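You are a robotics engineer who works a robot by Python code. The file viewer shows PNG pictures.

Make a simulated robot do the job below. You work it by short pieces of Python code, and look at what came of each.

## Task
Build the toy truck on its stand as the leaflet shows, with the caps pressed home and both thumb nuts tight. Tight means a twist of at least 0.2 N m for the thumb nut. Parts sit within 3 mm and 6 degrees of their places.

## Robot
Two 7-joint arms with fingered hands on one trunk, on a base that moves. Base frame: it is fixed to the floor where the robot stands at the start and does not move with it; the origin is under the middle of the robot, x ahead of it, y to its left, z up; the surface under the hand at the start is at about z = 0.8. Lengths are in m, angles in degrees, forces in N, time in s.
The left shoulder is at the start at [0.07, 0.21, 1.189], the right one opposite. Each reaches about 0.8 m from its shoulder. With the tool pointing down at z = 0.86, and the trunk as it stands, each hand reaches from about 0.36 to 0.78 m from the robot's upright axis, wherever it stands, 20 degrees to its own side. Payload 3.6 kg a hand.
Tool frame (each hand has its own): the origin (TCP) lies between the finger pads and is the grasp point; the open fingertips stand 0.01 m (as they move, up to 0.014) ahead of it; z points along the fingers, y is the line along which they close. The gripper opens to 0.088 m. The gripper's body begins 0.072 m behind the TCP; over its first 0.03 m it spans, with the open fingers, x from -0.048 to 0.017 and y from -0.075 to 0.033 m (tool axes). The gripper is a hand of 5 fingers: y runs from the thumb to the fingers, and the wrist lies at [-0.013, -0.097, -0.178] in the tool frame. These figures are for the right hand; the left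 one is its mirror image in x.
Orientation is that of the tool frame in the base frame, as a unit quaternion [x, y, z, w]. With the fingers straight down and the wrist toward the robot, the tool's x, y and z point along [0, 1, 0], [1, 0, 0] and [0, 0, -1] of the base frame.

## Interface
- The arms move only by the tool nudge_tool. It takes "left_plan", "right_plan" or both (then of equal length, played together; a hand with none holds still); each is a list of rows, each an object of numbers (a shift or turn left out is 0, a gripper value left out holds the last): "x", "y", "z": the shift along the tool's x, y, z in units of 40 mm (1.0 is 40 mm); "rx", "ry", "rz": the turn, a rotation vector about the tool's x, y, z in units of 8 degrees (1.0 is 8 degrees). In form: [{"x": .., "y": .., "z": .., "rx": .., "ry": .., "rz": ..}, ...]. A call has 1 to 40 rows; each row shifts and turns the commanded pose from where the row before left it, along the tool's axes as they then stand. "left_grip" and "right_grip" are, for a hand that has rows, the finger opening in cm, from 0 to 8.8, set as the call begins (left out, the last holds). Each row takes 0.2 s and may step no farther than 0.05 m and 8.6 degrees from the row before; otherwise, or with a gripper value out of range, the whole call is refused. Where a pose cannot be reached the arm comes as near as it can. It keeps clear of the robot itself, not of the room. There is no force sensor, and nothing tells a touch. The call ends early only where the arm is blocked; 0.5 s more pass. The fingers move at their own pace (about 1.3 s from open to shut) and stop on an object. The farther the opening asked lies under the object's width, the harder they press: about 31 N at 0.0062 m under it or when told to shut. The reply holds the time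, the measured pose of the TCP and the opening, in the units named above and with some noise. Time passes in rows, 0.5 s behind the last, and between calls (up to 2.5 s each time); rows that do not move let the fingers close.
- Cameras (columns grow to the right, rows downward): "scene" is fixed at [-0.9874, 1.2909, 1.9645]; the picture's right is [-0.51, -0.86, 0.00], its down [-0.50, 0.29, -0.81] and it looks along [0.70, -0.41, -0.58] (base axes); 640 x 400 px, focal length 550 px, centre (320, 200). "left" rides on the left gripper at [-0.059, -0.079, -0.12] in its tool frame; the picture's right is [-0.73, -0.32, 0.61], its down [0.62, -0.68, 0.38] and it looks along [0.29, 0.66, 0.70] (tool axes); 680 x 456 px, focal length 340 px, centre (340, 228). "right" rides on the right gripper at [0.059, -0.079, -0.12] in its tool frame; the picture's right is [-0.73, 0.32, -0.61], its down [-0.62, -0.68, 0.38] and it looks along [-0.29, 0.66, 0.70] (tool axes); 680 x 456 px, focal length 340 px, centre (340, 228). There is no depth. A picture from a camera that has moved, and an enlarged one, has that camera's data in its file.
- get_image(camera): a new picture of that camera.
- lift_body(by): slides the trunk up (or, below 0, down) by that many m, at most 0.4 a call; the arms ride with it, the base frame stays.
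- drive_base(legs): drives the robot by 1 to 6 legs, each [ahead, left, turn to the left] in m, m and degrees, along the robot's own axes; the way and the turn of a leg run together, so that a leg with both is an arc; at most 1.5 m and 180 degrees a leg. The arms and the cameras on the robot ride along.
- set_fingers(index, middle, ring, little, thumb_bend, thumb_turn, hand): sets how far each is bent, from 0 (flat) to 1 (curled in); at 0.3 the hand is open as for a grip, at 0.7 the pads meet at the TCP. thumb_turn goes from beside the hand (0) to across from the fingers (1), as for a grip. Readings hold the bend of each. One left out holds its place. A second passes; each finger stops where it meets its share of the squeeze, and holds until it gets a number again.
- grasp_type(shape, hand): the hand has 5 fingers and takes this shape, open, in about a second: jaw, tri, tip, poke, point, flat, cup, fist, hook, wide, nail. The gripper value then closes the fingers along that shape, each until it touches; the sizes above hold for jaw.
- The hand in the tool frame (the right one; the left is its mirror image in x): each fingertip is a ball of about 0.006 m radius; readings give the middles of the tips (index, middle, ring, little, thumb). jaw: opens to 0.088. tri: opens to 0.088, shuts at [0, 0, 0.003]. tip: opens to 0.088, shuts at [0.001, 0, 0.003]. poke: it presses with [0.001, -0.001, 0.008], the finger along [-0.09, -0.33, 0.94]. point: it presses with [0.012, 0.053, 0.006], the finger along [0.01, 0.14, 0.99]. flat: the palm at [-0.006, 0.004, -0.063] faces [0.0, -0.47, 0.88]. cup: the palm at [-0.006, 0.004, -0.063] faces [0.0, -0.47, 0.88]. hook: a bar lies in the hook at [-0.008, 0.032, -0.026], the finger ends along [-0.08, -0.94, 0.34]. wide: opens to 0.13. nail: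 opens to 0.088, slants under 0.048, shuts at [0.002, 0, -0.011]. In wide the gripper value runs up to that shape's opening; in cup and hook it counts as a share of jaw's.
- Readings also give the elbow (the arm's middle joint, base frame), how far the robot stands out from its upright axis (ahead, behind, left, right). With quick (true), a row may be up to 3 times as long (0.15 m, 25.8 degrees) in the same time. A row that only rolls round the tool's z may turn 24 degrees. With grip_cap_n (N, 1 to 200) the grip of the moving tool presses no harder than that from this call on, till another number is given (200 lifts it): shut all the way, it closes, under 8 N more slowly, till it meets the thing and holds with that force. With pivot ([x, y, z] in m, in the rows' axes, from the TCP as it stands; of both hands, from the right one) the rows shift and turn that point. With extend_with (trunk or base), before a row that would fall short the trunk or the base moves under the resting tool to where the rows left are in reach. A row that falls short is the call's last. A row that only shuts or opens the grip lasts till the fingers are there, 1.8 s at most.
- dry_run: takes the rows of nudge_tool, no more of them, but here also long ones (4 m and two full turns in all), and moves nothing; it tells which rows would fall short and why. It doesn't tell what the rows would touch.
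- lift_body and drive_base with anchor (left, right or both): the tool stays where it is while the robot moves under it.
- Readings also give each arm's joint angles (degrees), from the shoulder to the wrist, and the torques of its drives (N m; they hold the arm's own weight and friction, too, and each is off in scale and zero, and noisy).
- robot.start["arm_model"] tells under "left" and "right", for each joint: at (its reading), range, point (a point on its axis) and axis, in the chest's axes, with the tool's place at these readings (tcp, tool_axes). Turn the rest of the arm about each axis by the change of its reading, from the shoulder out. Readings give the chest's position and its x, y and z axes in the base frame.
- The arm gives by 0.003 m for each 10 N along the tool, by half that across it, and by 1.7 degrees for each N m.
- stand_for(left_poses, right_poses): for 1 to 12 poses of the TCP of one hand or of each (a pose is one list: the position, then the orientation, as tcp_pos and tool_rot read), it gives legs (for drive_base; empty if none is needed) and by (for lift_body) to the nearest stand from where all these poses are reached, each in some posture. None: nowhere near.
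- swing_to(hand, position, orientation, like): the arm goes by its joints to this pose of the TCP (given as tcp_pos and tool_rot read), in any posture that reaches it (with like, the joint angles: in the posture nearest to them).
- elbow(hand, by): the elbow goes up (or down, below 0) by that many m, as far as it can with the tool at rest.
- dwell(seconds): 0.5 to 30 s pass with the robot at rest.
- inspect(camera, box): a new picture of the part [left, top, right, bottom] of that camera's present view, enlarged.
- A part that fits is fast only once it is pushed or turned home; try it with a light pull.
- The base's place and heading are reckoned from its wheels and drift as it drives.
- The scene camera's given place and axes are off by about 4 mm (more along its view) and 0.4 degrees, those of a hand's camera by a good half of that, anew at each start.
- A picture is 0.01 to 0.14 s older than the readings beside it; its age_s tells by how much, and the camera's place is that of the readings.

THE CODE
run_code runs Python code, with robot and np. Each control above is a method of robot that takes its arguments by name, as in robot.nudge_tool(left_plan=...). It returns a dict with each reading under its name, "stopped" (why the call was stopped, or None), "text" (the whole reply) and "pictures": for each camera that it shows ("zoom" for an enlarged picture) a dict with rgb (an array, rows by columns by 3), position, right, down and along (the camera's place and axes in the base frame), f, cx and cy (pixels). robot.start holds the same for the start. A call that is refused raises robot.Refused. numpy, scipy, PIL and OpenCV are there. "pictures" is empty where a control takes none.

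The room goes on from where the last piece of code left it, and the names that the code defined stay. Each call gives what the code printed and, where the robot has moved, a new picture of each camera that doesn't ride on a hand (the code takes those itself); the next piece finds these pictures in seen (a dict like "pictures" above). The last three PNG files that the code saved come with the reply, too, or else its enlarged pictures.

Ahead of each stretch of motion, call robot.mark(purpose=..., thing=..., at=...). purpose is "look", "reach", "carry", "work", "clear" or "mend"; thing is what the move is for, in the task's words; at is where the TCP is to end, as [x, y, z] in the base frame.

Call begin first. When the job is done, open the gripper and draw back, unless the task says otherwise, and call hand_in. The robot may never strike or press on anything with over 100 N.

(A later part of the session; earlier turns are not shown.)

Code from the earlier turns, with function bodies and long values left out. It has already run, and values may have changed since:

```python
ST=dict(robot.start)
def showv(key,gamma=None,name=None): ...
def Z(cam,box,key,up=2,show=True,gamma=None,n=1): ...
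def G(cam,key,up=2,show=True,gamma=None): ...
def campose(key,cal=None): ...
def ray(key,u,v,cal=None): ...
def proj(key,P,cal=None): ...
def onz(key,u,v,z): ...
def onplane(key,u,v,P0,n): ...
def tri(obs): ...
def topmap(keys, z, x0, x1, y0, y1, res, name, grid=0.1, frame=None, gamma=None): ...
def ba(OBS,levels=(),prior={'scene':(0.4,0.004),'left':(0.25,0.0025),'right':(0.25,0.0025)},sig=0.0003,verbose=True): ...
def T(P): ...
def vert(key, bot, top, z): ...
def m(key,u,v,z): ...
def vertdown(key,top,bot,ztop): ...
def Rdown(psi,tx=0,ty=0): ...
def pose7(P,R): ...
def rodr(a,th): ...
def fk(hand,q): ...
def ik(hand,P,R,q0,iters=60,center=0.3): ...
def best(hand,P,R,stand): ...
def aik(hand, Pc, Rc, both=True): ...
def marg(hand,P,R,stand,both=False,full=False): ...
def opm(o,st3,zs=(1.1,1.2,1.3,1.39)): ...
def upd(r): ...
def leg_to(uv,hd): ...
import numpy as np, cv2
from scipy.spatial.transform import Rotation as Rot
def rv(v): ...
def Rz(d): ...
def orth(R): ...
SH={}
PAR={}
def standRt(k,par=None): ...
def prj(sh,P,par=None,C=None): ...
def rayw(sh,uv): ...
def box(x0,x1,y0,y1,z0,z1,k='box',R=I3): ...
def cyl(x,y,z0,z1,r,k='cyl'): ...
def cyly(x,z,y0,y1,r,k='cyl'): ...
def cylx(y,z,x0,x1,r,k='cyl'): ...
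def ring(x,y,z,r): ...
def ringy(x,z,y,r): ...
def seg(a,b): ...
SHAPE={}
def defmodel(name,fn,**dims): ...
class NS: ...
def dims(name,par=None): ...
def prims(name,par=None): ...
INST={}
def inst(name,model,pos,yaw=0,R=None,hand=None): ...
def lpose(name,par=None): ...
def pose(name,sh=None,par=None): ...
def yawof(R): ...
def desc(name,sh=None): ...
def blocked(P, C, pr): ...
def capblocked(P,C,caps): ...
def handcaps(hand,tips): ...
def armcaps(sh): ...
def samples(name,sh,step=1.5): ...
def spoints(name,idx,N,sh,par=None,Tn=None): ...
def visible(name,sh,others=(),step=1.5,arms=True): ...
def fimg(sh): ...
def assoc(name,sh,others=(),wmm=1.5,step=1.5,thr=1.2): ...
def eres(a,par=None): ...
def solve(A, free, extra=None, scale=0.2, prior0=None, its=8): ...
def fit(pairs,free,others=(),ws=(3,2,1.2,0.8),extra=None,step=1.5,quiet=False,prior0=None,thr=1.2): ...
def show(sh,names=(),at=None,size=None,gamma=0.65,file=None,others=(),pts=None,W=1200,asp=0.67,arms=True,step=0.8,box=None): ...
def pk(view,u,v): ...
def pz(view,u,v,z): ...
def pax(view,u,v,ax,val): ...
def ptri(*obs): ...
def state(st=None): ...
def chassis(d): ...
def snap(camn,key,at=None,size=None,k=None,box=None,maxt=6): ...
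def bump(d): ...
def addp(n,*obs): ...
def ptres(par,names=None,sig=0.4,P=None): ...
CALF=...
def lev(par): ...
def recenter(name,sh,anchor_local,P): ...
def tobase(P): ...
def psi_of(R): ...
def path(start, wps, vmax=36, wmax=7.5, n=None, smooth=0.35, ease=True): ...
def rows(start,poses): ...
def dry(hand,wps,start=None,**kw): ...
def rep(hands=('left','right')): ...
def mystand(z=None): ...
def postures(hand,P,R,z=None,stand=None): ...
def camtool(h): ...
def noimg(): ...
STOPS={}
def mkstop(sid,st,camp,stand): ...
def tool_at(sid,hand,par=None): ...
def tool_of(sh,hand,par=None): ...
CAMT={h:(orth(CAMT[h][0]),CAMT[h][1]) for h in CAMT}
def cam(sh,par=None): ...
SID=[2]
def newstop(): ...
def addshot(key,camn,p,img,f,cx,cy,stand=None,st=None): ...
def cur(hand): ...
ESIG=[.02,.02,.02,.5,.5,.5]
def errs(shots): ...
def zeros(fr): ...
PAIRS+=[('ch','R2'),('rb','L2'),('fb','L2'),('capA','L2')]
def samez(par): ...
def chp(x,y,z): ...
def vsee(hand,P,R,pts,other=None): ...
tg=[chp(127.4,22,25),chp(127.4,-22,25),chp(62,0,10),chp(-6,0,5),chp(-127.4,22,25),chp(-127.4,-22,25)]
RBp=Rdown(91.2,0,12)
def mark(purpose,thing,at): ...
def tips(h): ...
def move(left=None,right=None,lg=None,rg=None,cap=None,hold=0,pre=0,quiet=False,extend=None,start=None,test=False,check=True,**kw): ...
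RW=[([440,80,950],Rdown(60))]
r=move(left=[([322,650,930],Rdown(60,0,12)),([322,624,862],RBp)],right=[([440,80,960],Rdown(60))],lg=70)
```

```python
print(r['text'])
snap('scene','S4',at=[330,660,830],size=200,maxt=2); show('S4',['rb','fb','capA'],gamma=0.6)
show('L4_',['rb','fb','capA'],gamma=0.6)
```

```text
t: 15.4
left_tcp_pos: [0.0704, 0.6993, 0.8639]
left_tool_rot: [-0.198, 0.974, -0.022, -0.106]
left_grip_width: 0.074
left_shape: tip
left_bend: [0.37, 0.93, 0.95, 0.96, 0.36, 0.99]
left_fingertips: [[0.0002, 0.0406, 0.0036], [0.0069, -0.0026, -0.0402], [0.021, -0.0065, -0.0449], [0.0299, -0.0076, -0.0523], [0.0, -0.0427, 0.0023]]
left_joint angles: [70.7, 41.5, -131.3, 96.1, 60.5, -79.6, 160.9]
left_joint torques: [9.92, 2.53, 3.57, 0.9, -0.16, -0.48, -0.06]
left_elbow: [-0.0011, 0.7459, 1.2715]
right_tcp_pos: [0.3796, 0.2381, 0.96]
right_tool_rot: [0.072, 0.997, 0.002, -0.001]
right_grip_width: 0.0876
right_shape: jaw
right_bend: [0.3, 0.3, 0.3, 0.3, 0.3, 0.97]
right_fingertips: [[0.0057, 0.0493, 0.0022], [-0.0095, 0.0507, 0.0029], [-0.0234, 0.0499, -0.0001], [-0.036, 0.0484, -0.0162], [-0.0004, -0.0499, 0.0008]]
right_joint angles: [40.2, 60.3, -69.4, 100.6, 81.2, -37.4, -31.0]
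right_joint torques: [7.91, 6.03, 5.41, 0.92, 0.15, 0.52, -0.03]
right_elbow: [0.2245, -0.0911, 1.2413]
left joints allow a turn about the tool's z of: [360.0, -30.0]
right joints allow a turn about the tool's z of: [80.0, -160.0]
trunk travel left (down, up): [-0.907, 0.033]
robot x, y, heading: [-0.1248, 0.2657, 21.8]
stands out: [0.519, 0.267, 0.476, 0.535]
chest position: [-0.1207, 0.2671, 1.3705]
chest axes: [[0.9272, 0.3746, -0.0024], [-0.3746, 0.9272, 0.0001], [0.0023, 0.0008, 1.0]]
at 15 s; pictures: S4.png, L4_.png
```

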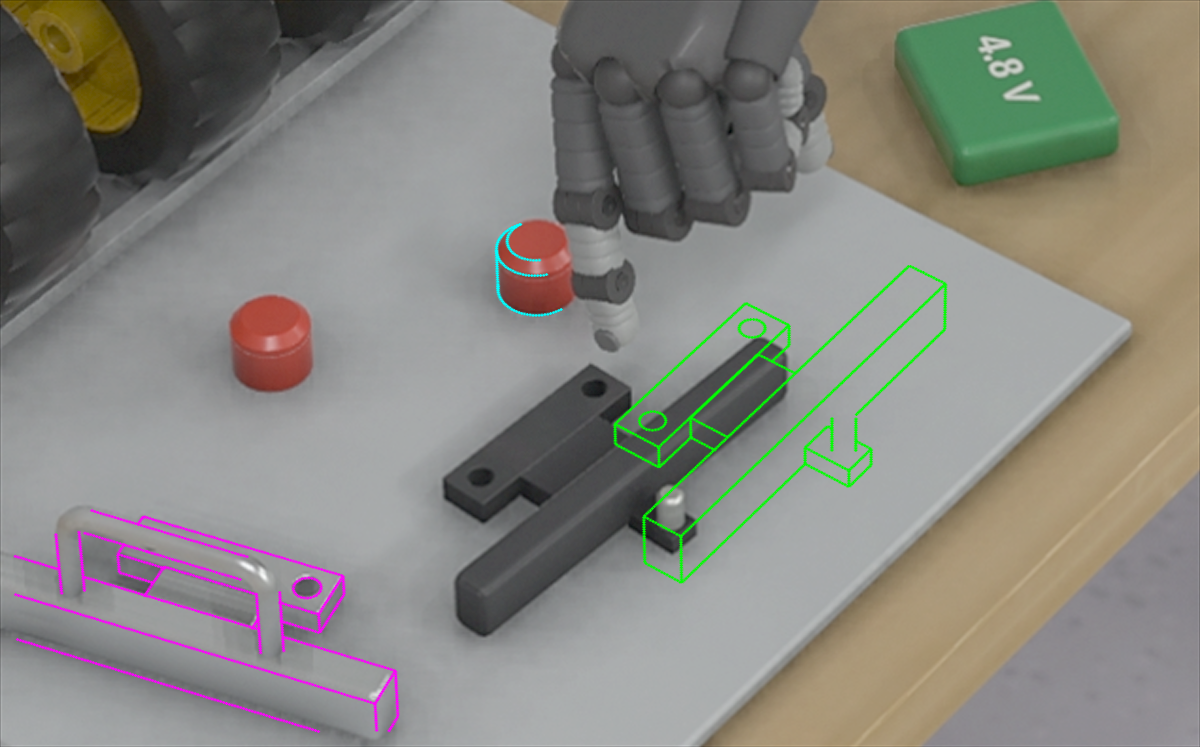

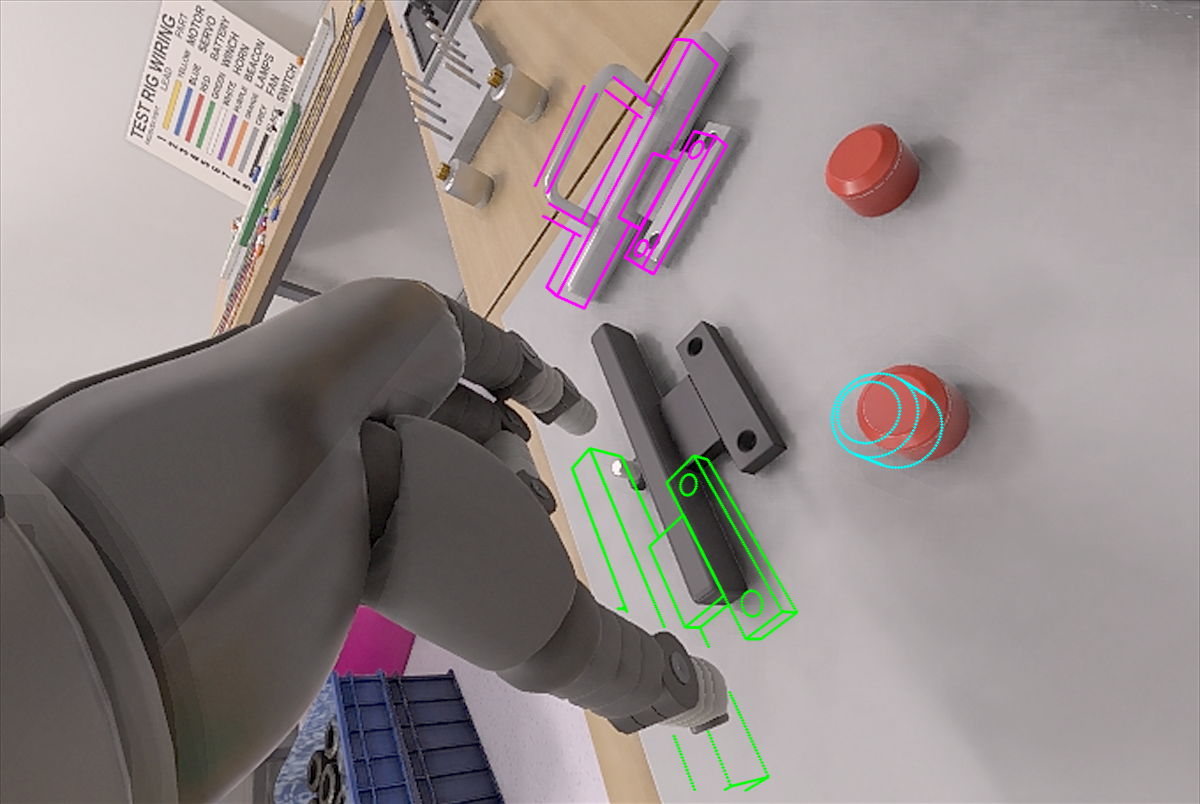

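```python
p1=pz('S4',481,477,814.9); p2=pz('S4',594,388,814.9); print(p1,p2)
inst('rb2','rb',list((p1+p2)/2-[0,0,7.35]),np.degrees(np.arctan2(*(p1-p2)[[1,0]]))+90)
fit([('rb2','S4')],{'pose_rb2':[3,3,0,0,0,3]},ws=(2,1,0.7)); print(desc('rb2'))
pb=pz('S4',271,314,824.8); inst('capB','cap',[pb[0],pb[1],807.5]); fit([('capB','S4'),('capB','L1'),('capB','L2')],{'pose_capB':[3,3,1,0,0,0]},ws=(2,1,0.7)); print(desc('capB'))
PAR['err_4_left'][:]=0; PAR['err_3_left'][:]=0
snap('left','L4',box=[290,10,570,360],maxt=6)
show('L4',['rb2','fb','capA','capB'],gamma=0.7,W=1000); show('L3_',['rb','fb','capA','capB'],gamma=0.7)
```

```text
[343.0199 690.8136 814.9   ] [340.6063 646.9231 814.9   ]
  rb2/S4 n=535/546 med=0.27 in0.3=55%
rb2: [341.68 669.   807.55]  rx 0.00 ry 0.00 yaw 176.71
  capB/S4 n=117/120 med=0.16 in0.3=69%
  capB/L1 n=118/119 med=0.07 in0.3=96%
  capB/L2 n=119/119 med=0.06 in0.3=95%
capB: [419.44 686.55 807.9 ]  rx 0.00 ry 0.00 yaw 0.00
at 15 s; pictures: L4.png, L3_.png
```

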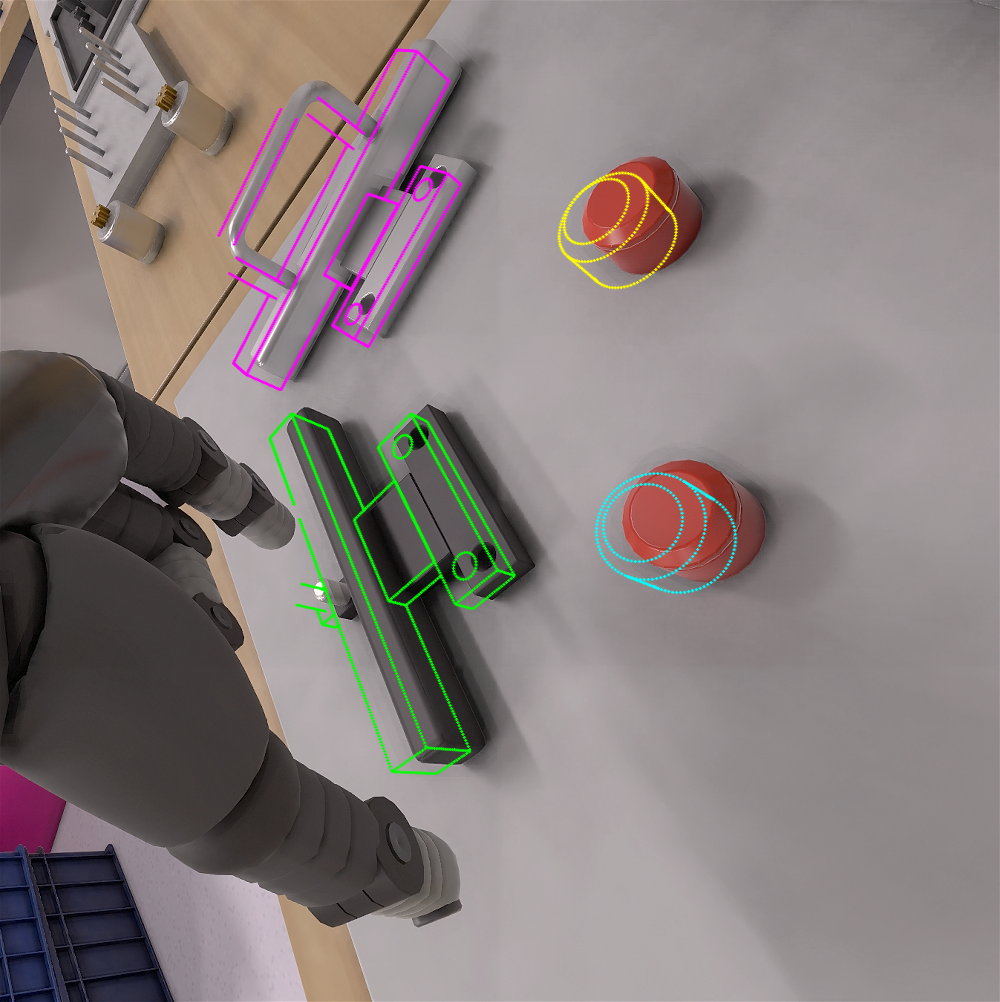

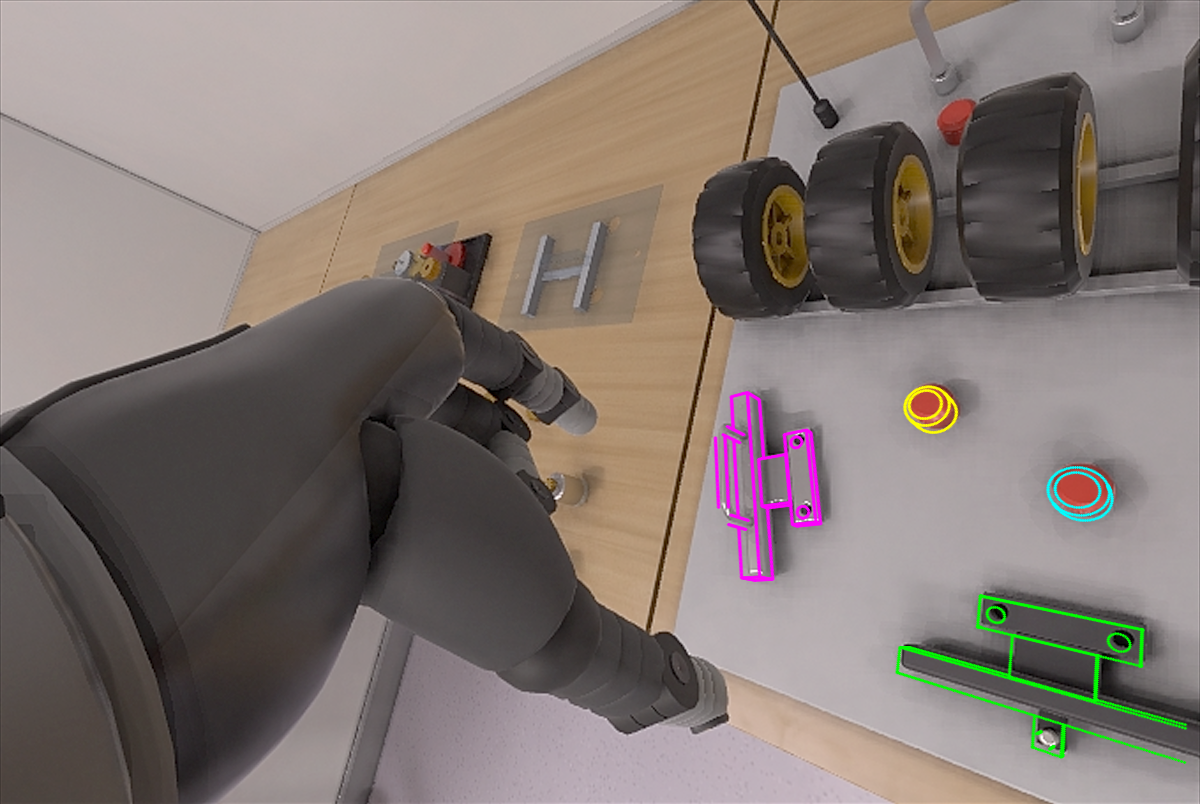

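```python
def snapto(view,key,name,loc,u,v):
    # shift the stop's hand pose sideways so that a model point falls on a picked pixel
    sh,uv=pk(view,u,v); t,d=rayw(sh,uv); R,p=pose(name,sh); P=R@np.array(loc,float)+p
    e=(P-t)-d*np.dot(P-t,d); PAR[key][-3 if key.startswith('err') else 0:][:3]+= e if key.startswith('err') else -e; return e
print(snapto('L4','err_4_left','rb2',[0,22,7.35],484,556))
P4=[('rb2','L4'),('fb','L4'),('capA','L4'),('capB','L4')]
fit(P4,{'err_4_left':[.02,.02,.02,5,5,5]},ws=(4,2.5,1.5,0.8)); print(PAR['err_4_left'].round(2))
A,sd=fit(P4,{'err_4_left':[1,1,1,5,5,5]},ws=(2.5,1.5,0.8)); print(PAR['err_4_left'].round(2),sd)
P3=[('rb','L3'),('fb','L3_'),('capA','L3_'),('capB','L3_')]
fit(P3,{'err_3_left':[.02,.02,.02,5,5,5]},ws=(4,2.5,1.5,0.8)); print(PAR['err_3_left'].round(2))
A,sd=fit(P3,{'err_3_left':[1,1,1,5,5,5]},ws=(2.5,1.5,0.8)); print(PAR['err_3_left'].round(2),sd)
for s in STOPS:
    for h in ('left','right'):
        R,t=STOPS[s]['raw'][h]; Rc,tc=STOPS[s]['camp'][h]; print(s,h,(R.T@(tc-t)).round(2),np.degrees(Rot.from_matrix(R.T@Rc@CAMT[h][0].T).as_rotvec()).round(3))
show('L4',['rb2','fb','capA','capB'],gamma=0.7,W=1000)
```

```text
[-4.8976  0.2671  2.2487]
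  rb2/L4 n=523/553 med=0.16 in0.3=70%
  fb/L4 n=539/616 med=0.20 in0.3=60%
  capA/L4 n=118/118 med=0.06 in0.3=95%
  capB/L4 n=118/118 med=0.19 in0.3=71%
[ 0.   -0.01  0.   -5.52  1.75  0.29]
  rb2/L4 n=517/553 med=0.21 in0.3=71%
  fb/L4 n=535/616 med=0.20 in0.3=67%
  capA/L4 n=118/118 med=0.08 in0.3=95%
  capB/L4 n=118/118 med=0.14 in0.3=89%
[ 0.09 -0.38 -0.05 -5.92  1.86 -0.3 ] {'err_4_left': array([0.0418, 0.0618, 0.025 , 0.0815, 0.0708, 0.1266])}
  rb/L3 n=500/549 med=0.20 in0.3=57%
  fb/L3_ n=618/638 med=0.60 in0.3=27%
  capA/L3_ n=99/118 med=0.23 in0.3=63%
  capB/L3_ n=118/119 med=0.27 in0.3=55%
[-0.   -0.   -0.01 -2.43  0.93  2.48]
  rb/L3 n=501/549 med=0.13 in0.3=63%
  fb/L3_ n=620/637 med=0.57 in0.3=28%
  capA/L3_ n=99/118 med=0.11 in0.3=70%
  capB/L3_ n=119/119 med=0.27 in0.3=53%
[-0.43 -0.19 -0.02 -3.17  2.65  2.64] {'err_3_left': array([0.1718, 0.1876, 0.0359, 0.7617, 0.6954, 0.2937])}
0 left [ -59.17  -80.03 -120.33] [0.145 0.02  0.01 ]
0 right [  58.73  -78.37 -120.87] [-0.108  0.037 -0.007]
1 left [ -59.54  -78.15 -119.6 ] [-0.008  0.033 -0.097]
1 right [  56.82  -80.07 -121.72] [0.037 0.125 0.037]
2 left [ -58.17  -77.82 -120.61] [-0.079 -0.126 -0.014]
2 right [  57.03  -79.77 -121.72] [ 0.074 -0.004  0.007]
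3 left [ -60.49  -77.83 -120.71] [-0.118  0.118 -0.136]
3 right [  58.34  -80.04 -120.82] [-0.048 -0.066  0.123]
4 left [ -58.93  -78.88 -120.85] [-0.026 -0.001 -0.   ]
4 right [  59.44  -79.88 -119.47] [0.027 0.054 0.055]
at 15 s; pictures: L4.png
```

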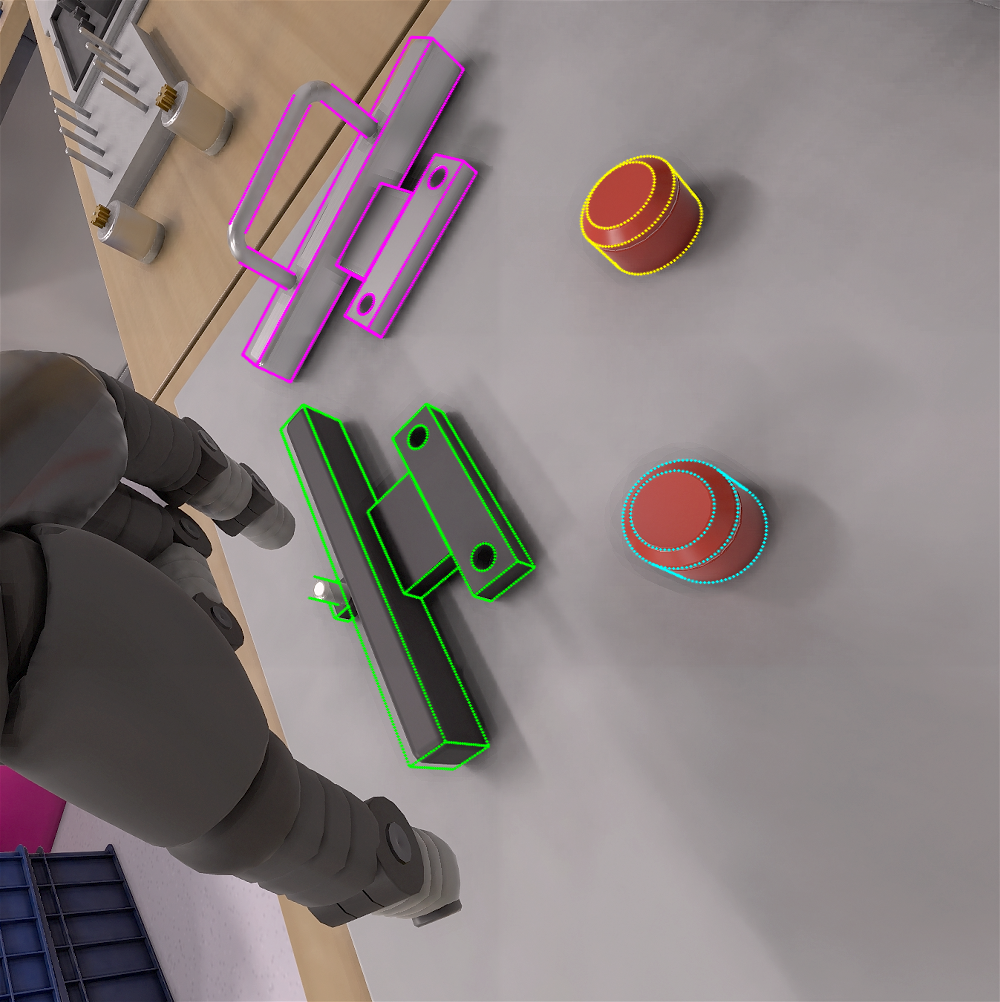

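```python
PAIRS+=P4+P3+[('rb2','S4'),('capB','S4'),('capB','L1'),('capB','L2'),('fb','S4'),('ch','R3'),('ch','R4')]
objs=['ch','rb','rb2','fb','capA','capB','deck','clamp','nut1']
fr={'pose_'+o:[5,5,5,0,0,2] for o in objs}; fr['pose_capA']=fr['pose_capB']=fr['pose_nut1']=[5,5,5,0,0,0]
fr.update(CALF); fr.update(errs([s for o,s in PAIRS])); fr.update({'shape_chassis':0.4,'shape_rb':0.4,'shape_fb':0.4,'shape_cap':0.4})
def samez(par): return np.array([par['pose_rb'][2]-par['pose_fb'][2],par['pose_rb'][2]-par['pose_rb2'][2],par['pose_rb'][2]-par['pose_capA'][2],par['pose_rb'][2]-par['pose_capB'][2],par['pose_nut1'][2]-par['pose_clamp'][2]])/0.2
SZ=(samez,{'pose_rb','pose_rb2','pose_fb','pose_capA','pose_capB','pose_nut1','pose_clamp'})
A,sd=fit(PAIRS,fr,ws=(1.2,1.0,0.7),prior0=zeros(fr),extra=[SZ],quiet=False)
for k in fr:
    if k.startswith(('err','cal','stand')): print(k,PAR[k].round(2),sd[k].round(2))
for o in objs: print(desc(o))
noimg()
```

```text
ch/S0b n=1757/1847 med=0.09 in0.3=87%
  ch/S0c n=2143/2240 med=0.10 in0.3=84%
  ch/L0a n=1591/1866 med=0.10 in0.3=76%
  ch/L0b n=1107/1405 med=0.10 in0.3=85%
  ch/R1 n=1388/1491 med=0.07 in0.3=90%
  rb/S0e n=532/543 med=0.11 in0.3=75%
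  rb/L1 n=404/468 med=0.06 in0.3=92%
  fb/S0f n=474/560 med=0.21 in0.3=67%
  fb/L1 n=494/602 med=0.12 in0.3=73%
  capA/S0e n=118/120 med=0.17 in0.3=79%
  capA/L1 n=113/119 med=0.06 in0.3=100%
  deck/S0d n=615/673 med=0.13 in0.3=71%
  deck/R0b n=700/703 med=0.05 in0.3=87%
  deck/L0d n=207/207 med=0.04 in0.3=84%
  deck/R1c n=68/69 med=0.01 in0.3=100%
  clamp/S0d n=199/215 med=0.30 in0.3=49%
  clamp/R0a n=183/199 med=0.18 in0.3=73%
  clamp/L0d n=204/210 med=0.08 in0.3=75%
  nut1/R0a n=105/107 med=0.17 in0.3=69%
  nut1/L0d n=107/107 med=0.17 in0.3=72%
  ch/R2 n=1389/1489 med=0.08 in0.3=88%
  rb/L2 n=404/467 med=0.06 in0.3=94%
  fb/L2 n=493/603 med=0.10 in0.3=76%
  capA/L2 n=116/119 med=0.06 in0.3=98%
  rb2/L4 n=491/553 med=0.15 in0.3=67%
  fb/L4 n=534/612 med=0.09 in0.3=91%
  capA/L4 n=118/118 med=0.06 in0.3=93%
  capB/L4 n=118/118 med=0.10 in0.3=91%
  rb/L3 n=501/549 med=0.11 in0.3=91%
  fb/L3_ n=614/634 med=0.43 in0.3=37%
  capA/L3_ n=99/118 med=0.27 in0.3=57%
  capB/L3_ n=117/119 med=0.21 in0.3=66%
  rb2/S4 n=525/544 med=0.16 in0.3=68%
  capB/S4 n=117/120 med=0.16 in0.3=70%
  capB/L1 n=118/119 med=0.07 in0.3=94%
  capB/L2 n=119/119 med=0.06 in0.3=98%
  fb/S4 n=439/492 med=0.34 in0.3=47%
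  ch/R3 n=2058/2147 med=0.07 in0.3=92%
  ch/R4 n=2831/2882 med=0.07 in0.3=93%
cal_scene [-0.16 -0.04  0.29 -9.37 -0.27 -4.03] [0.02 0.05 0.04 1.55 1.07 1.31]
cal_left [ 0.11 -0.01 -0.17  0.22 -1.34  2.65] [0.05 0.04 0.05 0.93 0.58 0.78]
cal_right [ 0.15  0.1  -0.01 -1.51 -0.76 -1.12] [0.04 0.03 0.04 0.77 0.66 0.87]
stand0 [-1.02  4.04 -0.07] [0.67 0.57 0.03]
err_0_left [-0.01 -0.01  0.    0.17 -0.16 -0.27] [0.02 0.02 0.02 0.41 0.43 0.37]
err_1_right [-0.    0.01 -0.01 -0.05 -0.04  0.4 ] [0.02 0.02 0.01 0.31 0.3  0.25]
err_1_left [-0.   -0.   -0.03  0.38 -0.89  0.04] [0.02 0.02 0.02 0.32 0.32 0.27]
err_0_right [ 0.    0.   -0.   -0.19  0.23 -0.37] [0.02 0.02 0.02 0.41 0.43 0.31]
err_2_right [ 0.01 -0.   -0.02 -0.05  0.27  0.25] [0.02 0.02 0.02 0.31 0.3  0.25]
err_2_left [ 0.01  0.01  0.01 -0.23  0.62 -0.5 ] [0.02 0.02 0.02 0.32 0.32 0.27]
err_4_left [ 0.    0.    0.01 -0.67  0.24 -0.2 ] [0.02 0.02 0.02 0.42 0.42 0.32]
err_3_left [-0.01 -0.    0.   -0.07 -0.61  0.99] [0.02 0.02 0.02 0.28 0.28 0.29]
err_3_right [-0.   -0.    0.03  0.32 -0.07  0.32] [0.02 0.02 0.01 0.26 0.27 0.24]
err_4_right [ 0.01 -0.01  0.01  0.1   0.07 -0.6 ] [0.02 0.02 0.01 0.39 0.38 0.24]
ch: [419.03 262.78 853.51]  rx 0.00 ry 0.00 yaw -0.02
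rb: [323.79 627.04 805.86]  rx 0.00 ry 0.00 yaw -178.97
rb2: [344.18 671.01 806.15]  rx 0.00 ry 0.00 yaw 176.50
fb: [376.9  756.42 805.84]  rx 0.00 ry 0.00 yaw 105.57
capA: [385.08 621.74 805.92]  rx 0.00 ry 0.00 yaw 0.00
capB: [422.61 688.19 805.87]  rx 0.00 ry 0.00 yaw 0.00
deck: [ 623.97 -137.72  811.78]  rx 0.00 ry 0.00 yaw 90.02
clamp: [738.25 -55.56 803.11]  rx 0.00 ry 0.00 yaw 55.41
nut1: [768.97  20.93 803.1 ]  rx 0.00 ry 0.00 yaw 0.00
at 15 s; pictures: none.png
```

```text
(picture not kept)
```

```python
for k in ('shape_chassis','shape_rb','shape_fb','shape_cap'): print(dict(zip(SHAPE[k[6:]],PAR[k].round(2).tolist())))
RBp=Rdown(86.5,-0.8,12)
def tcp_for(R,P,loc): return np.array(P,float)-R@np.array(loc,float)
g=tcp_for(RBp,[344.2,671.0,812.4],[0,-1.0,4.5]); print(g)
mark('reach','rear bumper',g)
r=move(left=[(g+[0,-5,32],RBp),(g+[0,0,12],RBp,12)],vmax=22)
tips('left')
snap('left','L5',box=[230,100,540,420],maxt=6); snap('scene','S5',at=[340,670,820],size=110,maxt=1)
fr=errs(['L5']); fr['err_5_left']=[.02,.02,.02,1,1,1]
fit([('rb2','L5'),('fb','L5'),('capA','L5'),('capB','L5')],fr,ws=(2.5,1.5,0.8)); print(PAR['err_5_left'].round(2)); tp=tips('left'); print(tp[[0,4]].round(1),cur('left')[1])
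show('L5',['rb2','fb','capA','capB'],gamma=0.7,W=1000,pts=tp[[0,4]]); show('S5',['rb2'],pts=tp[[0,4]],W=1000)
```

```text
{'L': 134.77, 'W': 44.92, 'zt': 15.57, 'wt': 2.88, 'zb': -3.96, 'ed': 118.38, 'b0': 98.02, 'b1': 111.95, 'bw': 25.9, 'bz': 33.51, 'px': 105.02, 'pzr': 68.3, 'pzf': 93.95, 'pr': 2.98, 'gx': 127.49, 'gy': 22.02, 'gz': 24.95, 'gr': 2.87, 'ax': 91.99, 'az': 7.75, 'by': 71.83, 'br': 8.86, 'ay': 119.82, 'ar': 4.01, 'mx': 61.93, 'mp0': 14.88, 'mq0': 11.0, 'mq1': 16.99, 'mpz': 13.68, 'bx': -6.0, 'bl': 25.73, 'nt': 2.9, 'bg': 12.13, 'bh': 29.74, 'bnz': 7.59, 'sx': -68.04, 'sl': 10.75, 'sg': 12.19, 'sh': 20.79, 'snz': 9.65, 'cx': 22.5, 'cz0': 7.7, 'cr0': 5.47, 'cz1': 17.02, 'cr1': 2.97, 'mw': 11.82, 'me': 19.85, 'mez': 7.65}
{'tx': 7.38, 'ty': 28.93, 'tz': 7.27, 'ny': 14.95, 'nz': 7.29, 'b0': 25.44, 'b1': 36.86, 'by': 58.45, 'bz': 16.38, 'hy': 21.99, 'hr': 3.48, 'h1': 51.79, 'hw': 4.95, 'hz': 5.46, 'px': 46.59, 'pz': 18.0, 'pr': 3.32}
{'tx': 7.31, 'ty': 28.81, 'tz': 7.24, 'ny': 14.93, 'nz': 7.54, 'b0': 26.23, 'b1': 37.94, 'by': 59.21, 'bz': 17.3, 'hy': 21.96, 'hr': 3.54, 'uy': 27.96, 'uz': 45.25, 'ur': 2.95}
{'r': 10.87, 'z0': 14.46, 'z1': 17.57, 'r1': 7.77}
[345.1911 671.8796 816.8152]
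left rows 6 at [345.6 671.5 828.5] off [ 0.4 -0.4 -0.3] deg [-0.04 -0.03 -0.22] w 74.0 q [67.2, 40.8, -133.4, 84.2, 56.7, -71.1, 152.3]
stop 5 t 17.0 chest z 1.3707
left tips tool [[0.2, 40.6, 3.6], [6.9, -2.6, -40.2], [21.0, -6.5, -44.9], [0.0, -42.7, 2.3]] bend [0.37, 0.93, 0.95, 0.96, 0.36, 0.99]
  rb2/L5 n=279/287 med=0.13 in0.3=71%
  fb/L5 n=382/408 med=0.09 in0.3=91%
  capA/L5 n=108/108 med=0.07 in0.3=94%
  capB/L5 n=118/118 med=0.08 in0.3=96%
[-0.02  0.   -0.02  0.39  0.51 -0.01]
left tips tool [[0.2, 40.6, 3.6], [6.9, -2.6, -40.2], [21.0, -6.5, -44.9], [0.0, -42.7, 2.3]] bend [0.37, 0.93, 0.95, 0.96, 0.36, 0.99]
[[347.7 712.6 825.6]
 [342.7 629.5 825.7]] [345.9958 672.0259 828.504 ]
at 17 s; pictures: scene, L5.png, S5.png
```

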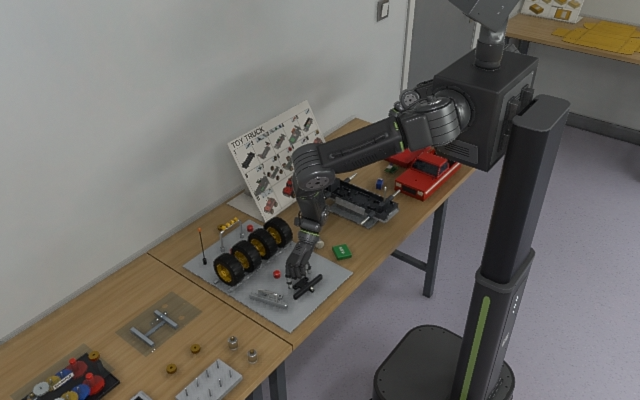

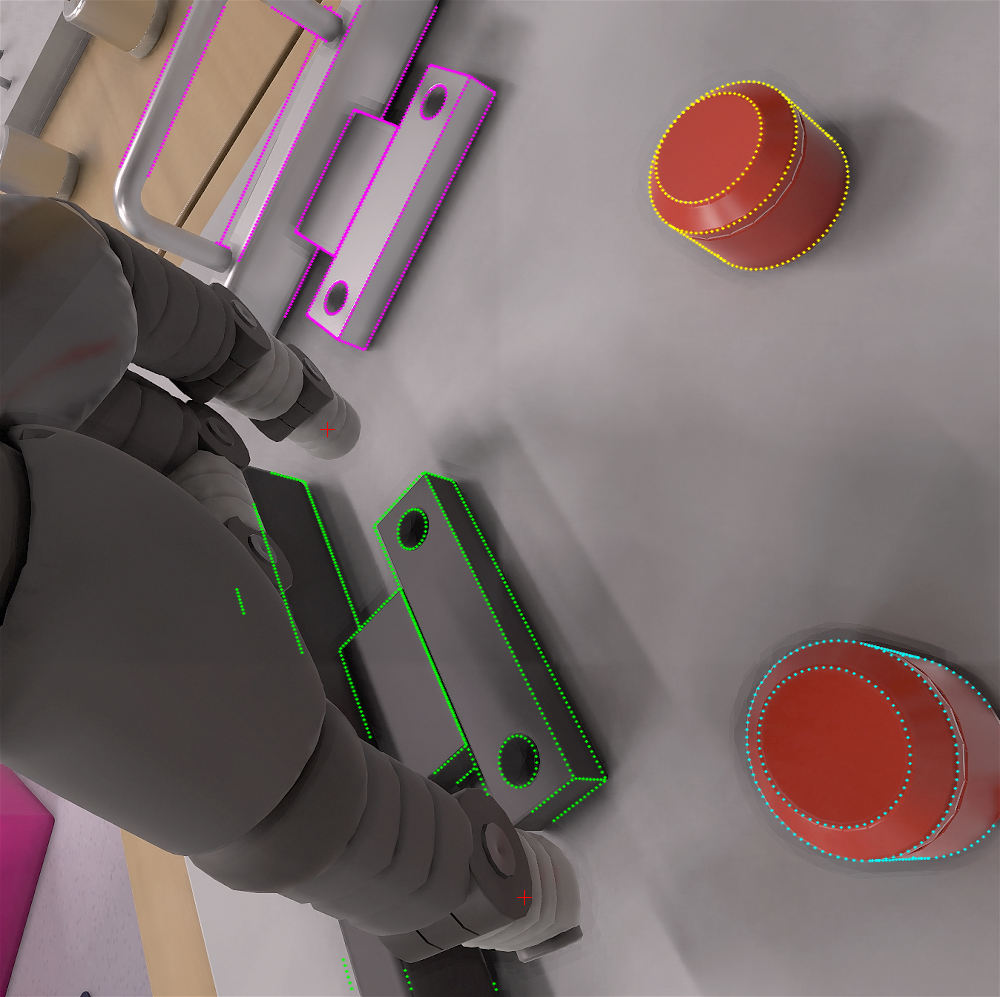

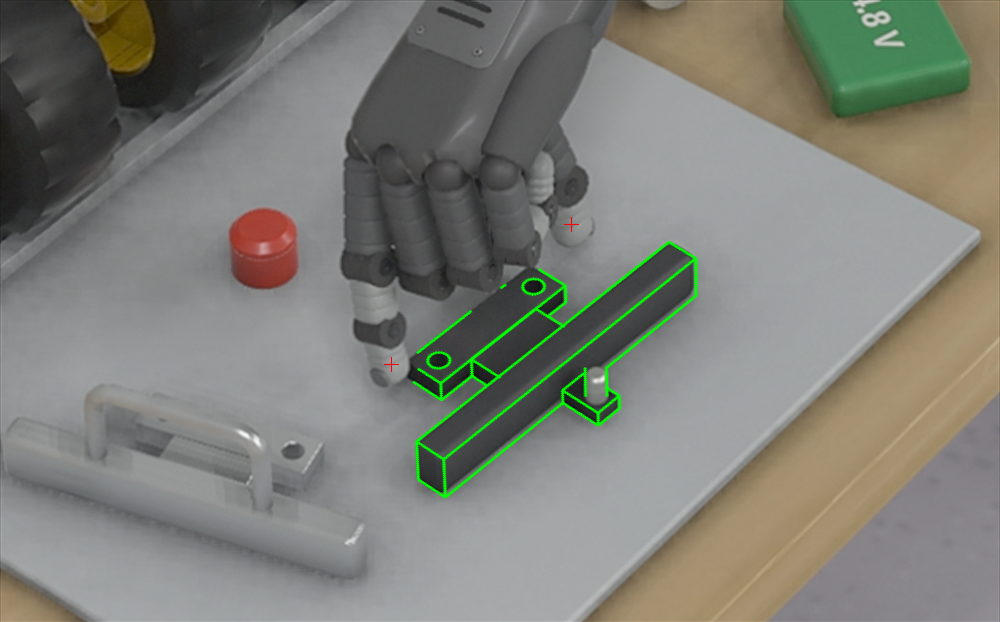

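```python
r=move(left=[(g+[0,0,-0.2],RBp)],vmax=6)
r=move(left=[],lg=0,cap=16,n=0)
tp=tips('left'); print(tp[[0,4]].round(1))
snap('left','L7',box=[230,100,540,420],maxt=6); snap('scene','S7',at=[340,670,820],size=110,maxt=1)
fr={'err_7_left':[.02,.02,.02,1,1,1]}
fit([('fb','L7'),('capA','L7'),('capB','L7')],fr,ws=(2.5,1.5,0.8)); print(PAR['err_7_left'].round(2)); tp=tips('left'); print(tp[[0,4]].round(1),cur('left')[1])
inst('rb3','rb',PAR['pose_rb2'][:3],176.5); fit([('rb3','L7'),('rb3','S7')],{'pose_rb3':[2,2,1,2,2,2]},ws=(2.5,1.5,0.8)); print(desc('rb3'))
show('L7',['rb3'],at=[344,671,812],size=110,gamma=0.7,W=1000,pts=tp[[0,4]]); show('S7',['rb3'],pts=tp[[0,4]],W=1000)
```

```text
left rows 2 at [344.6 670.9 817.3] off [-0.6 -1.   0.7] deg [-0.05 -0.01 -0.18] w 74.0 q [65.2, 39.4, -132.9, 81.4, 56.6, -70.1, 152.1]
stop 6 t 17.9 chest z 1.3707
left rows 1 at [344.6 670.8 817.1] off [-0.  -0.1 -0.1] deg [-0.03 -0.01 -0.01] w 50.0 q [65.1, 39.4, -132.9, 81.4, 56.6, -70.0, 152.2]
stop 7 t 19.8 chest z 1.3707
left tips tool [[1.2, 31.4, 3.4], [7.3, -2.5, -45.0], [21.4, -6.1, -50.0], [-0.3, -33.8, 2.9]] bend [0.47, 0.97, 0.98, 0.99, 0.47, 1.0]
[[344.8 702.3 814.5]
 [342.1 637.1 813.8]]
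  fb/L7 n=348/367 med=0.09 in0.3=91%
  capA/L7 n=117/117 med=0.08 in0.3=94%
  capB/L7 n=118/118 med=0.09 in0.3=97%
[-0.   -0.   -0.01  0.79  0.07 -0.63]
left tips tool [[1.2, 31.4, 3.4], [7.3, -2.5, -45.0], [21.4, -6.1, -50.0], [-0.3, -33.8, 2.9]] bend [0.47, 0.97, 0.98, 0.99, 0.47, 1.0]
[[345.5 702.3 813.8]
 [342.9 637.2 813.2]] [345.3942 670.853  816.513 ]
  rb3/L7 n=184/191 med=0.11 in0.3=68%
  rb3/S7 n=443/451 med=0.19 in0.3=64%
rb3: [344.05 669.89 806.38]  rx -0.39 ry 0.58 yaw 176.57
at 20 s; pictures: scene, L7.png, S7.png
```

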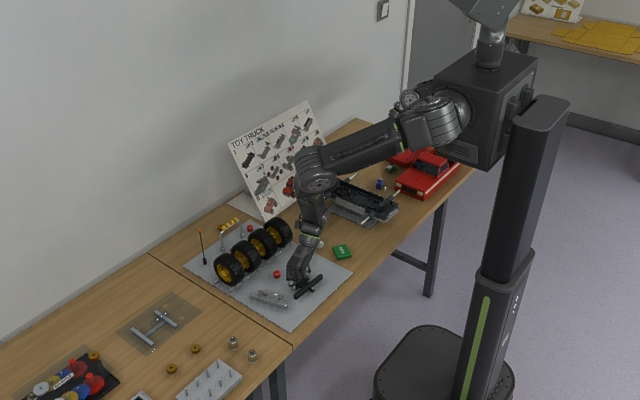

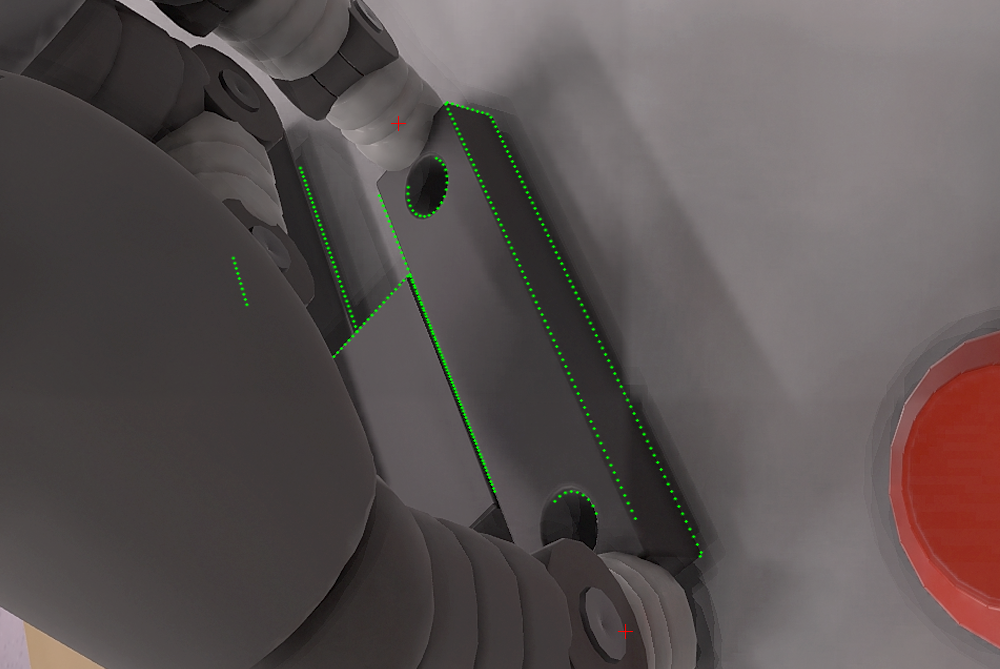

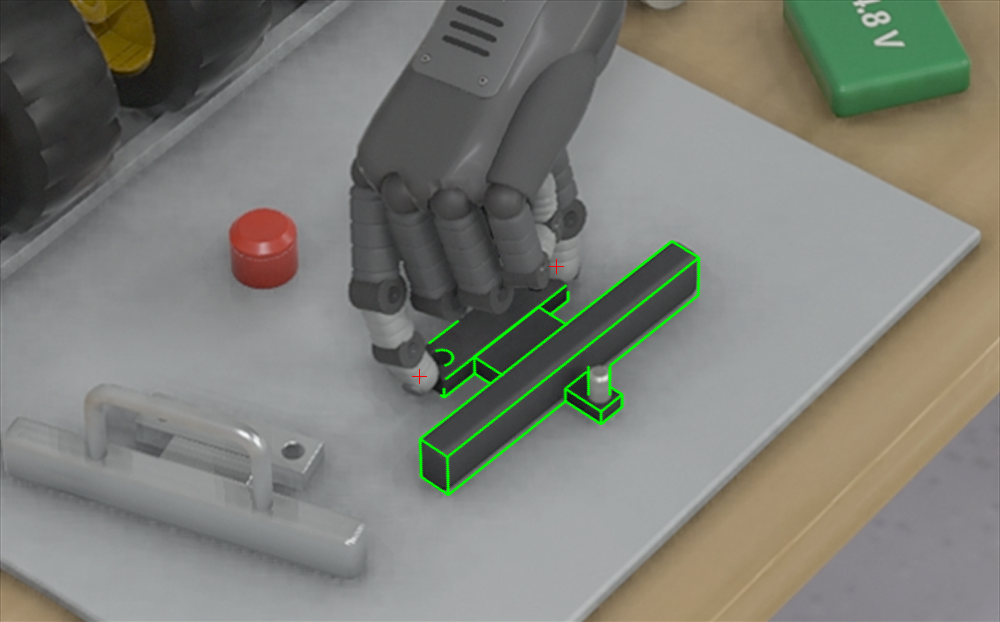

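```python
def attach(new,old,hand,sh=None):
    R,t=pose(old,sh); Rt,tt=cur(hand); inst(new,INST[old]['model'],Rt.T@(t-tt),R=Rt.T@R,hand=hand)
def now(name):
    R,t=lpose(name); h=INST[name]['hand']
    if h: Rt,tt=cur(h); return Rt@R,Rt@t+tt
    return R,t
def dnow(name):
    R,t=now(name); return '%s: %s rx %.2f ry %.2f yaw %.2f'%(name,t.round(2),*Rot.from_matrix(R).as_euler('xyz',degrees=True))
attach('rbh','rb3','left')
mark('carry','rear bumper',[546.5,263,880])
R,t=cur('left')
r=move(left=[(t+[0,0,10],R,6),(t+[0,0,40],R,14)])
tp=tips('left')
snap('left','L8',box=[230,100,540,420],maxt=6); snap('scene','S8',at=[340,670,850],size=110,maxt=1)
show('L8',['rbh'],at=now('rbh')[1],size=110,gamma=0.7,W=1000); show('S8',['rbh'],W=1000)
```

```text
left rows 6 at [345.8 671.5 855.8] off [ 0.4  0.6 -0.7] deg [ 0.12 -0.12 -0.06] w 21.7 q [70.6, 44.4, -132.5, 90.4, 55.9, -74.7, 152.1]
stop 8 t 21.6 chest z 1.3707
left tips tool [[-3.1, 2.7, -0.4], [7.3, -3.0, -47.0], [20.8, -3.9, -53.6], [-0.8, -7.0, -0.5]] bend [0.73, 0.99, 1.0, 1.0, 0.62, 1.0]
at 22 s; pictures: scene, L8.png, S8.png
```

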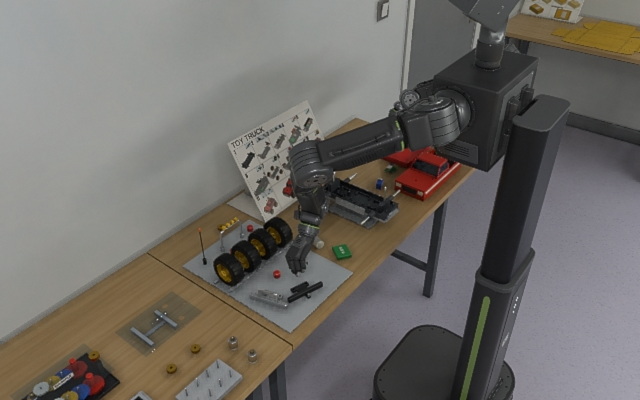

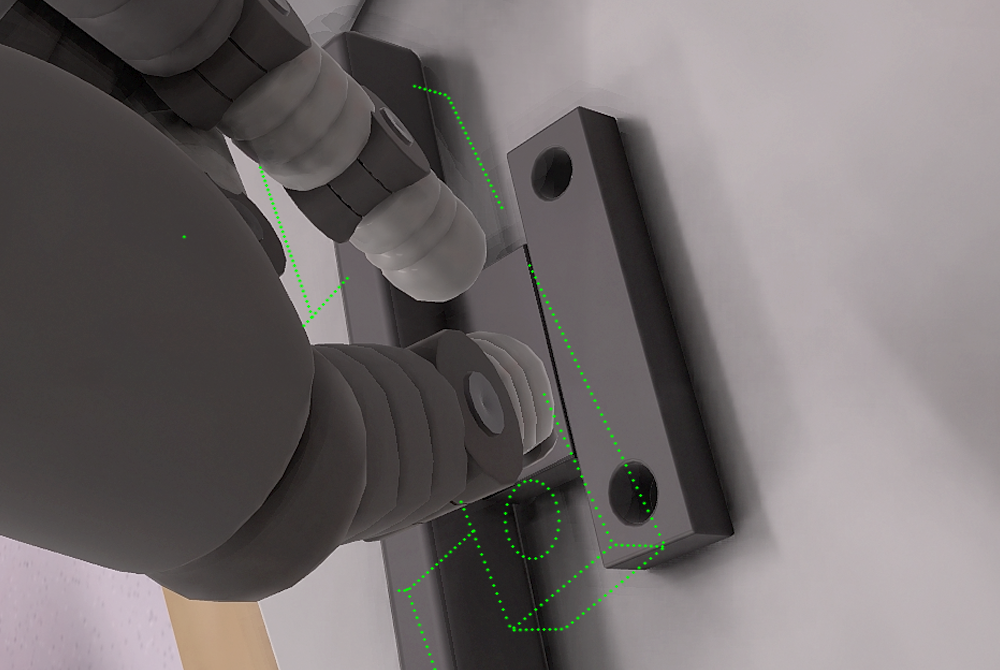

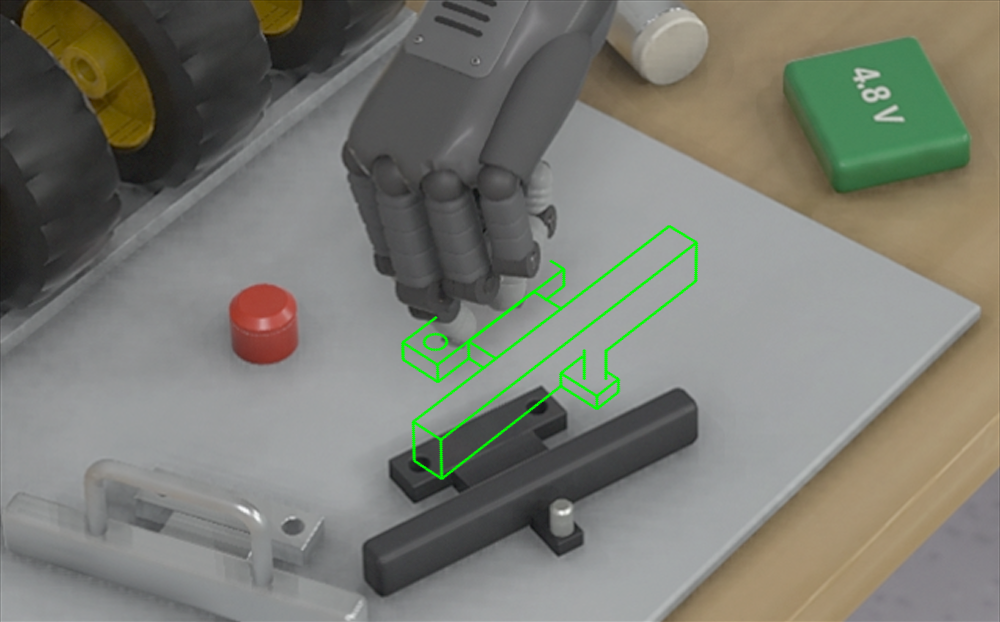

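```python
p1=pz('L8',552,173,813.3); p2=pz('L8',633,492,813.3); print(p1,p2)
inst('rb4','rb',list((p1+p2)/2-[0,0,7.3]),np.degrees(np.arctan2(*(p1-p2)[[1,0]]))+90)
fit([('rb4','L8'),('rb4','S8'),('fb','L8'),('capA','L8'),('capB','L8')],{'pose_rb4':[3,3,0,0,0,3],'err_8_left':ESIG},ws=(2,1,0.7)); print(desc('rb4'))
R4,t4=pose('rb4'); yw=yawof(R4)
for off in (37,-37):
    gp=t4+R4@[31.5,off,11]
    for z in (1.37,1.25,1.15):
        for ty in (0,):
            print(off,z,ty,postures('left',gp,Rdown(yw,0,ty),z))
print('place',postures('left',chp(159,37,26),Rdown(0)))
noimg()
```

```text
[342.1581 706.078  813.3   ] [329.0269 664.0692 813.3   ]
  rb4/L8 n=286/303 med=0.12 in0.3=69%
  rb4/S8 n=532/538 med=0.17 in0.3=70%
  fb/L8 n=468/509 med=0.08 in0.3=91%
  capA/L8 n=64/64 med=0.09 in0.3=100%
  capB/L8 n=118/118 med=0.11 in0.3=99%
rb4: [335.52 685.39 806.  ]  rx 0.00 ry 0.00 yaw 162.57
37 1.37 0 m9 q[68, -12, 137, 74, -130, -46, 126] el[328, 458, 1234]
      m0 q[37, -23, 83, 74, -81, -78, 116] el[235, 410, 1137]
      m6 q[57, 46, -117, 74, 89, -71, -165] el[241, 708, 1234]
      m9 q[68, -12, 137, 74, 50, 46, -54] el[328, 458, 1234]
      m0 q[37, -23, 83, 74, 99, 78, -64] el[235, 410, 1137]
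      m14 q[65, 42, -132, 74, -81, 64, 14] el[265, 694, 1251]
37 1.25 0 m5 q[87, -18, 138, 99, -130, -45, 114] el[351, 427, 1215]
      m5 q[86, 56, -136, 99, 96, -75, -158] el[241, 746, 1215]
      m5 q[87, -18, 138, 99, 50, 45, -66] el[351, 427, 1215]
      m5 q[86, 56, -136, 99, -84, 75, 22] el[241, 746, 1215]
37 1.15 0 m4 q[107, -17, 142, 112, -144, -45, 117] el[347, 429, 1215]
      m4 q[107, -17, 142, 112, 36, 45, -63] el[347, 429, 1215]
      m7 q[-58, 137, 9, 112, 117, -64, -164] el[265, 707, 1247]
      m7 q[-58, 137, 9, 112, -63, 64, 16] el[265, 707, 1247]
-37 1.37 0 m19 q[61, -3, 127, 60, -125, -55, 122] el[317, 508, 1207]
      m19 q[61, -3, 127, 60, 55, 55, -58] el[317, 508, 1207]
      m13 q[61, 45, -126, 60, -80, 68, -1] el[251, 704, 1242]
-37 1.25 0 m14 q[83, -8, 132, 88, -132, -51, 111] el[357, 480, 1195]
      m0 q[83, 61, -131, 88, 95, -79, -172] el[221, 760, 1210]
      m14 q[83, -8, 132, 88, 48, 51, -69] el[357, 480, 1195]
      m6 q[88, 58, -140, 88, -81, 75, 8] el[234, 753, 1222]
-37 1.15 0 m12 q[102, -9, 134, 101, -146, -50, 112] el[359, 478, 1193]
      m12 q[102, -9, 134, 101, 34, 50, -68] el[359, 478, 1193]
      m8 q[-57, 135, 3, 101, -60, 66, 2] el[255, 718, 1244]
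place m28 q[54, 6, -91, 52, 23, -49, 75] el[304, 504, 1190]
      m6 q[28, -15, -15, 52, 158, 49, -152] el[216, 416, 1122]
      m22 q[69, 1, -124, 52, -139, 40, -85] el[335, 484, 1244]
at 22 s; pictures: none.png
```

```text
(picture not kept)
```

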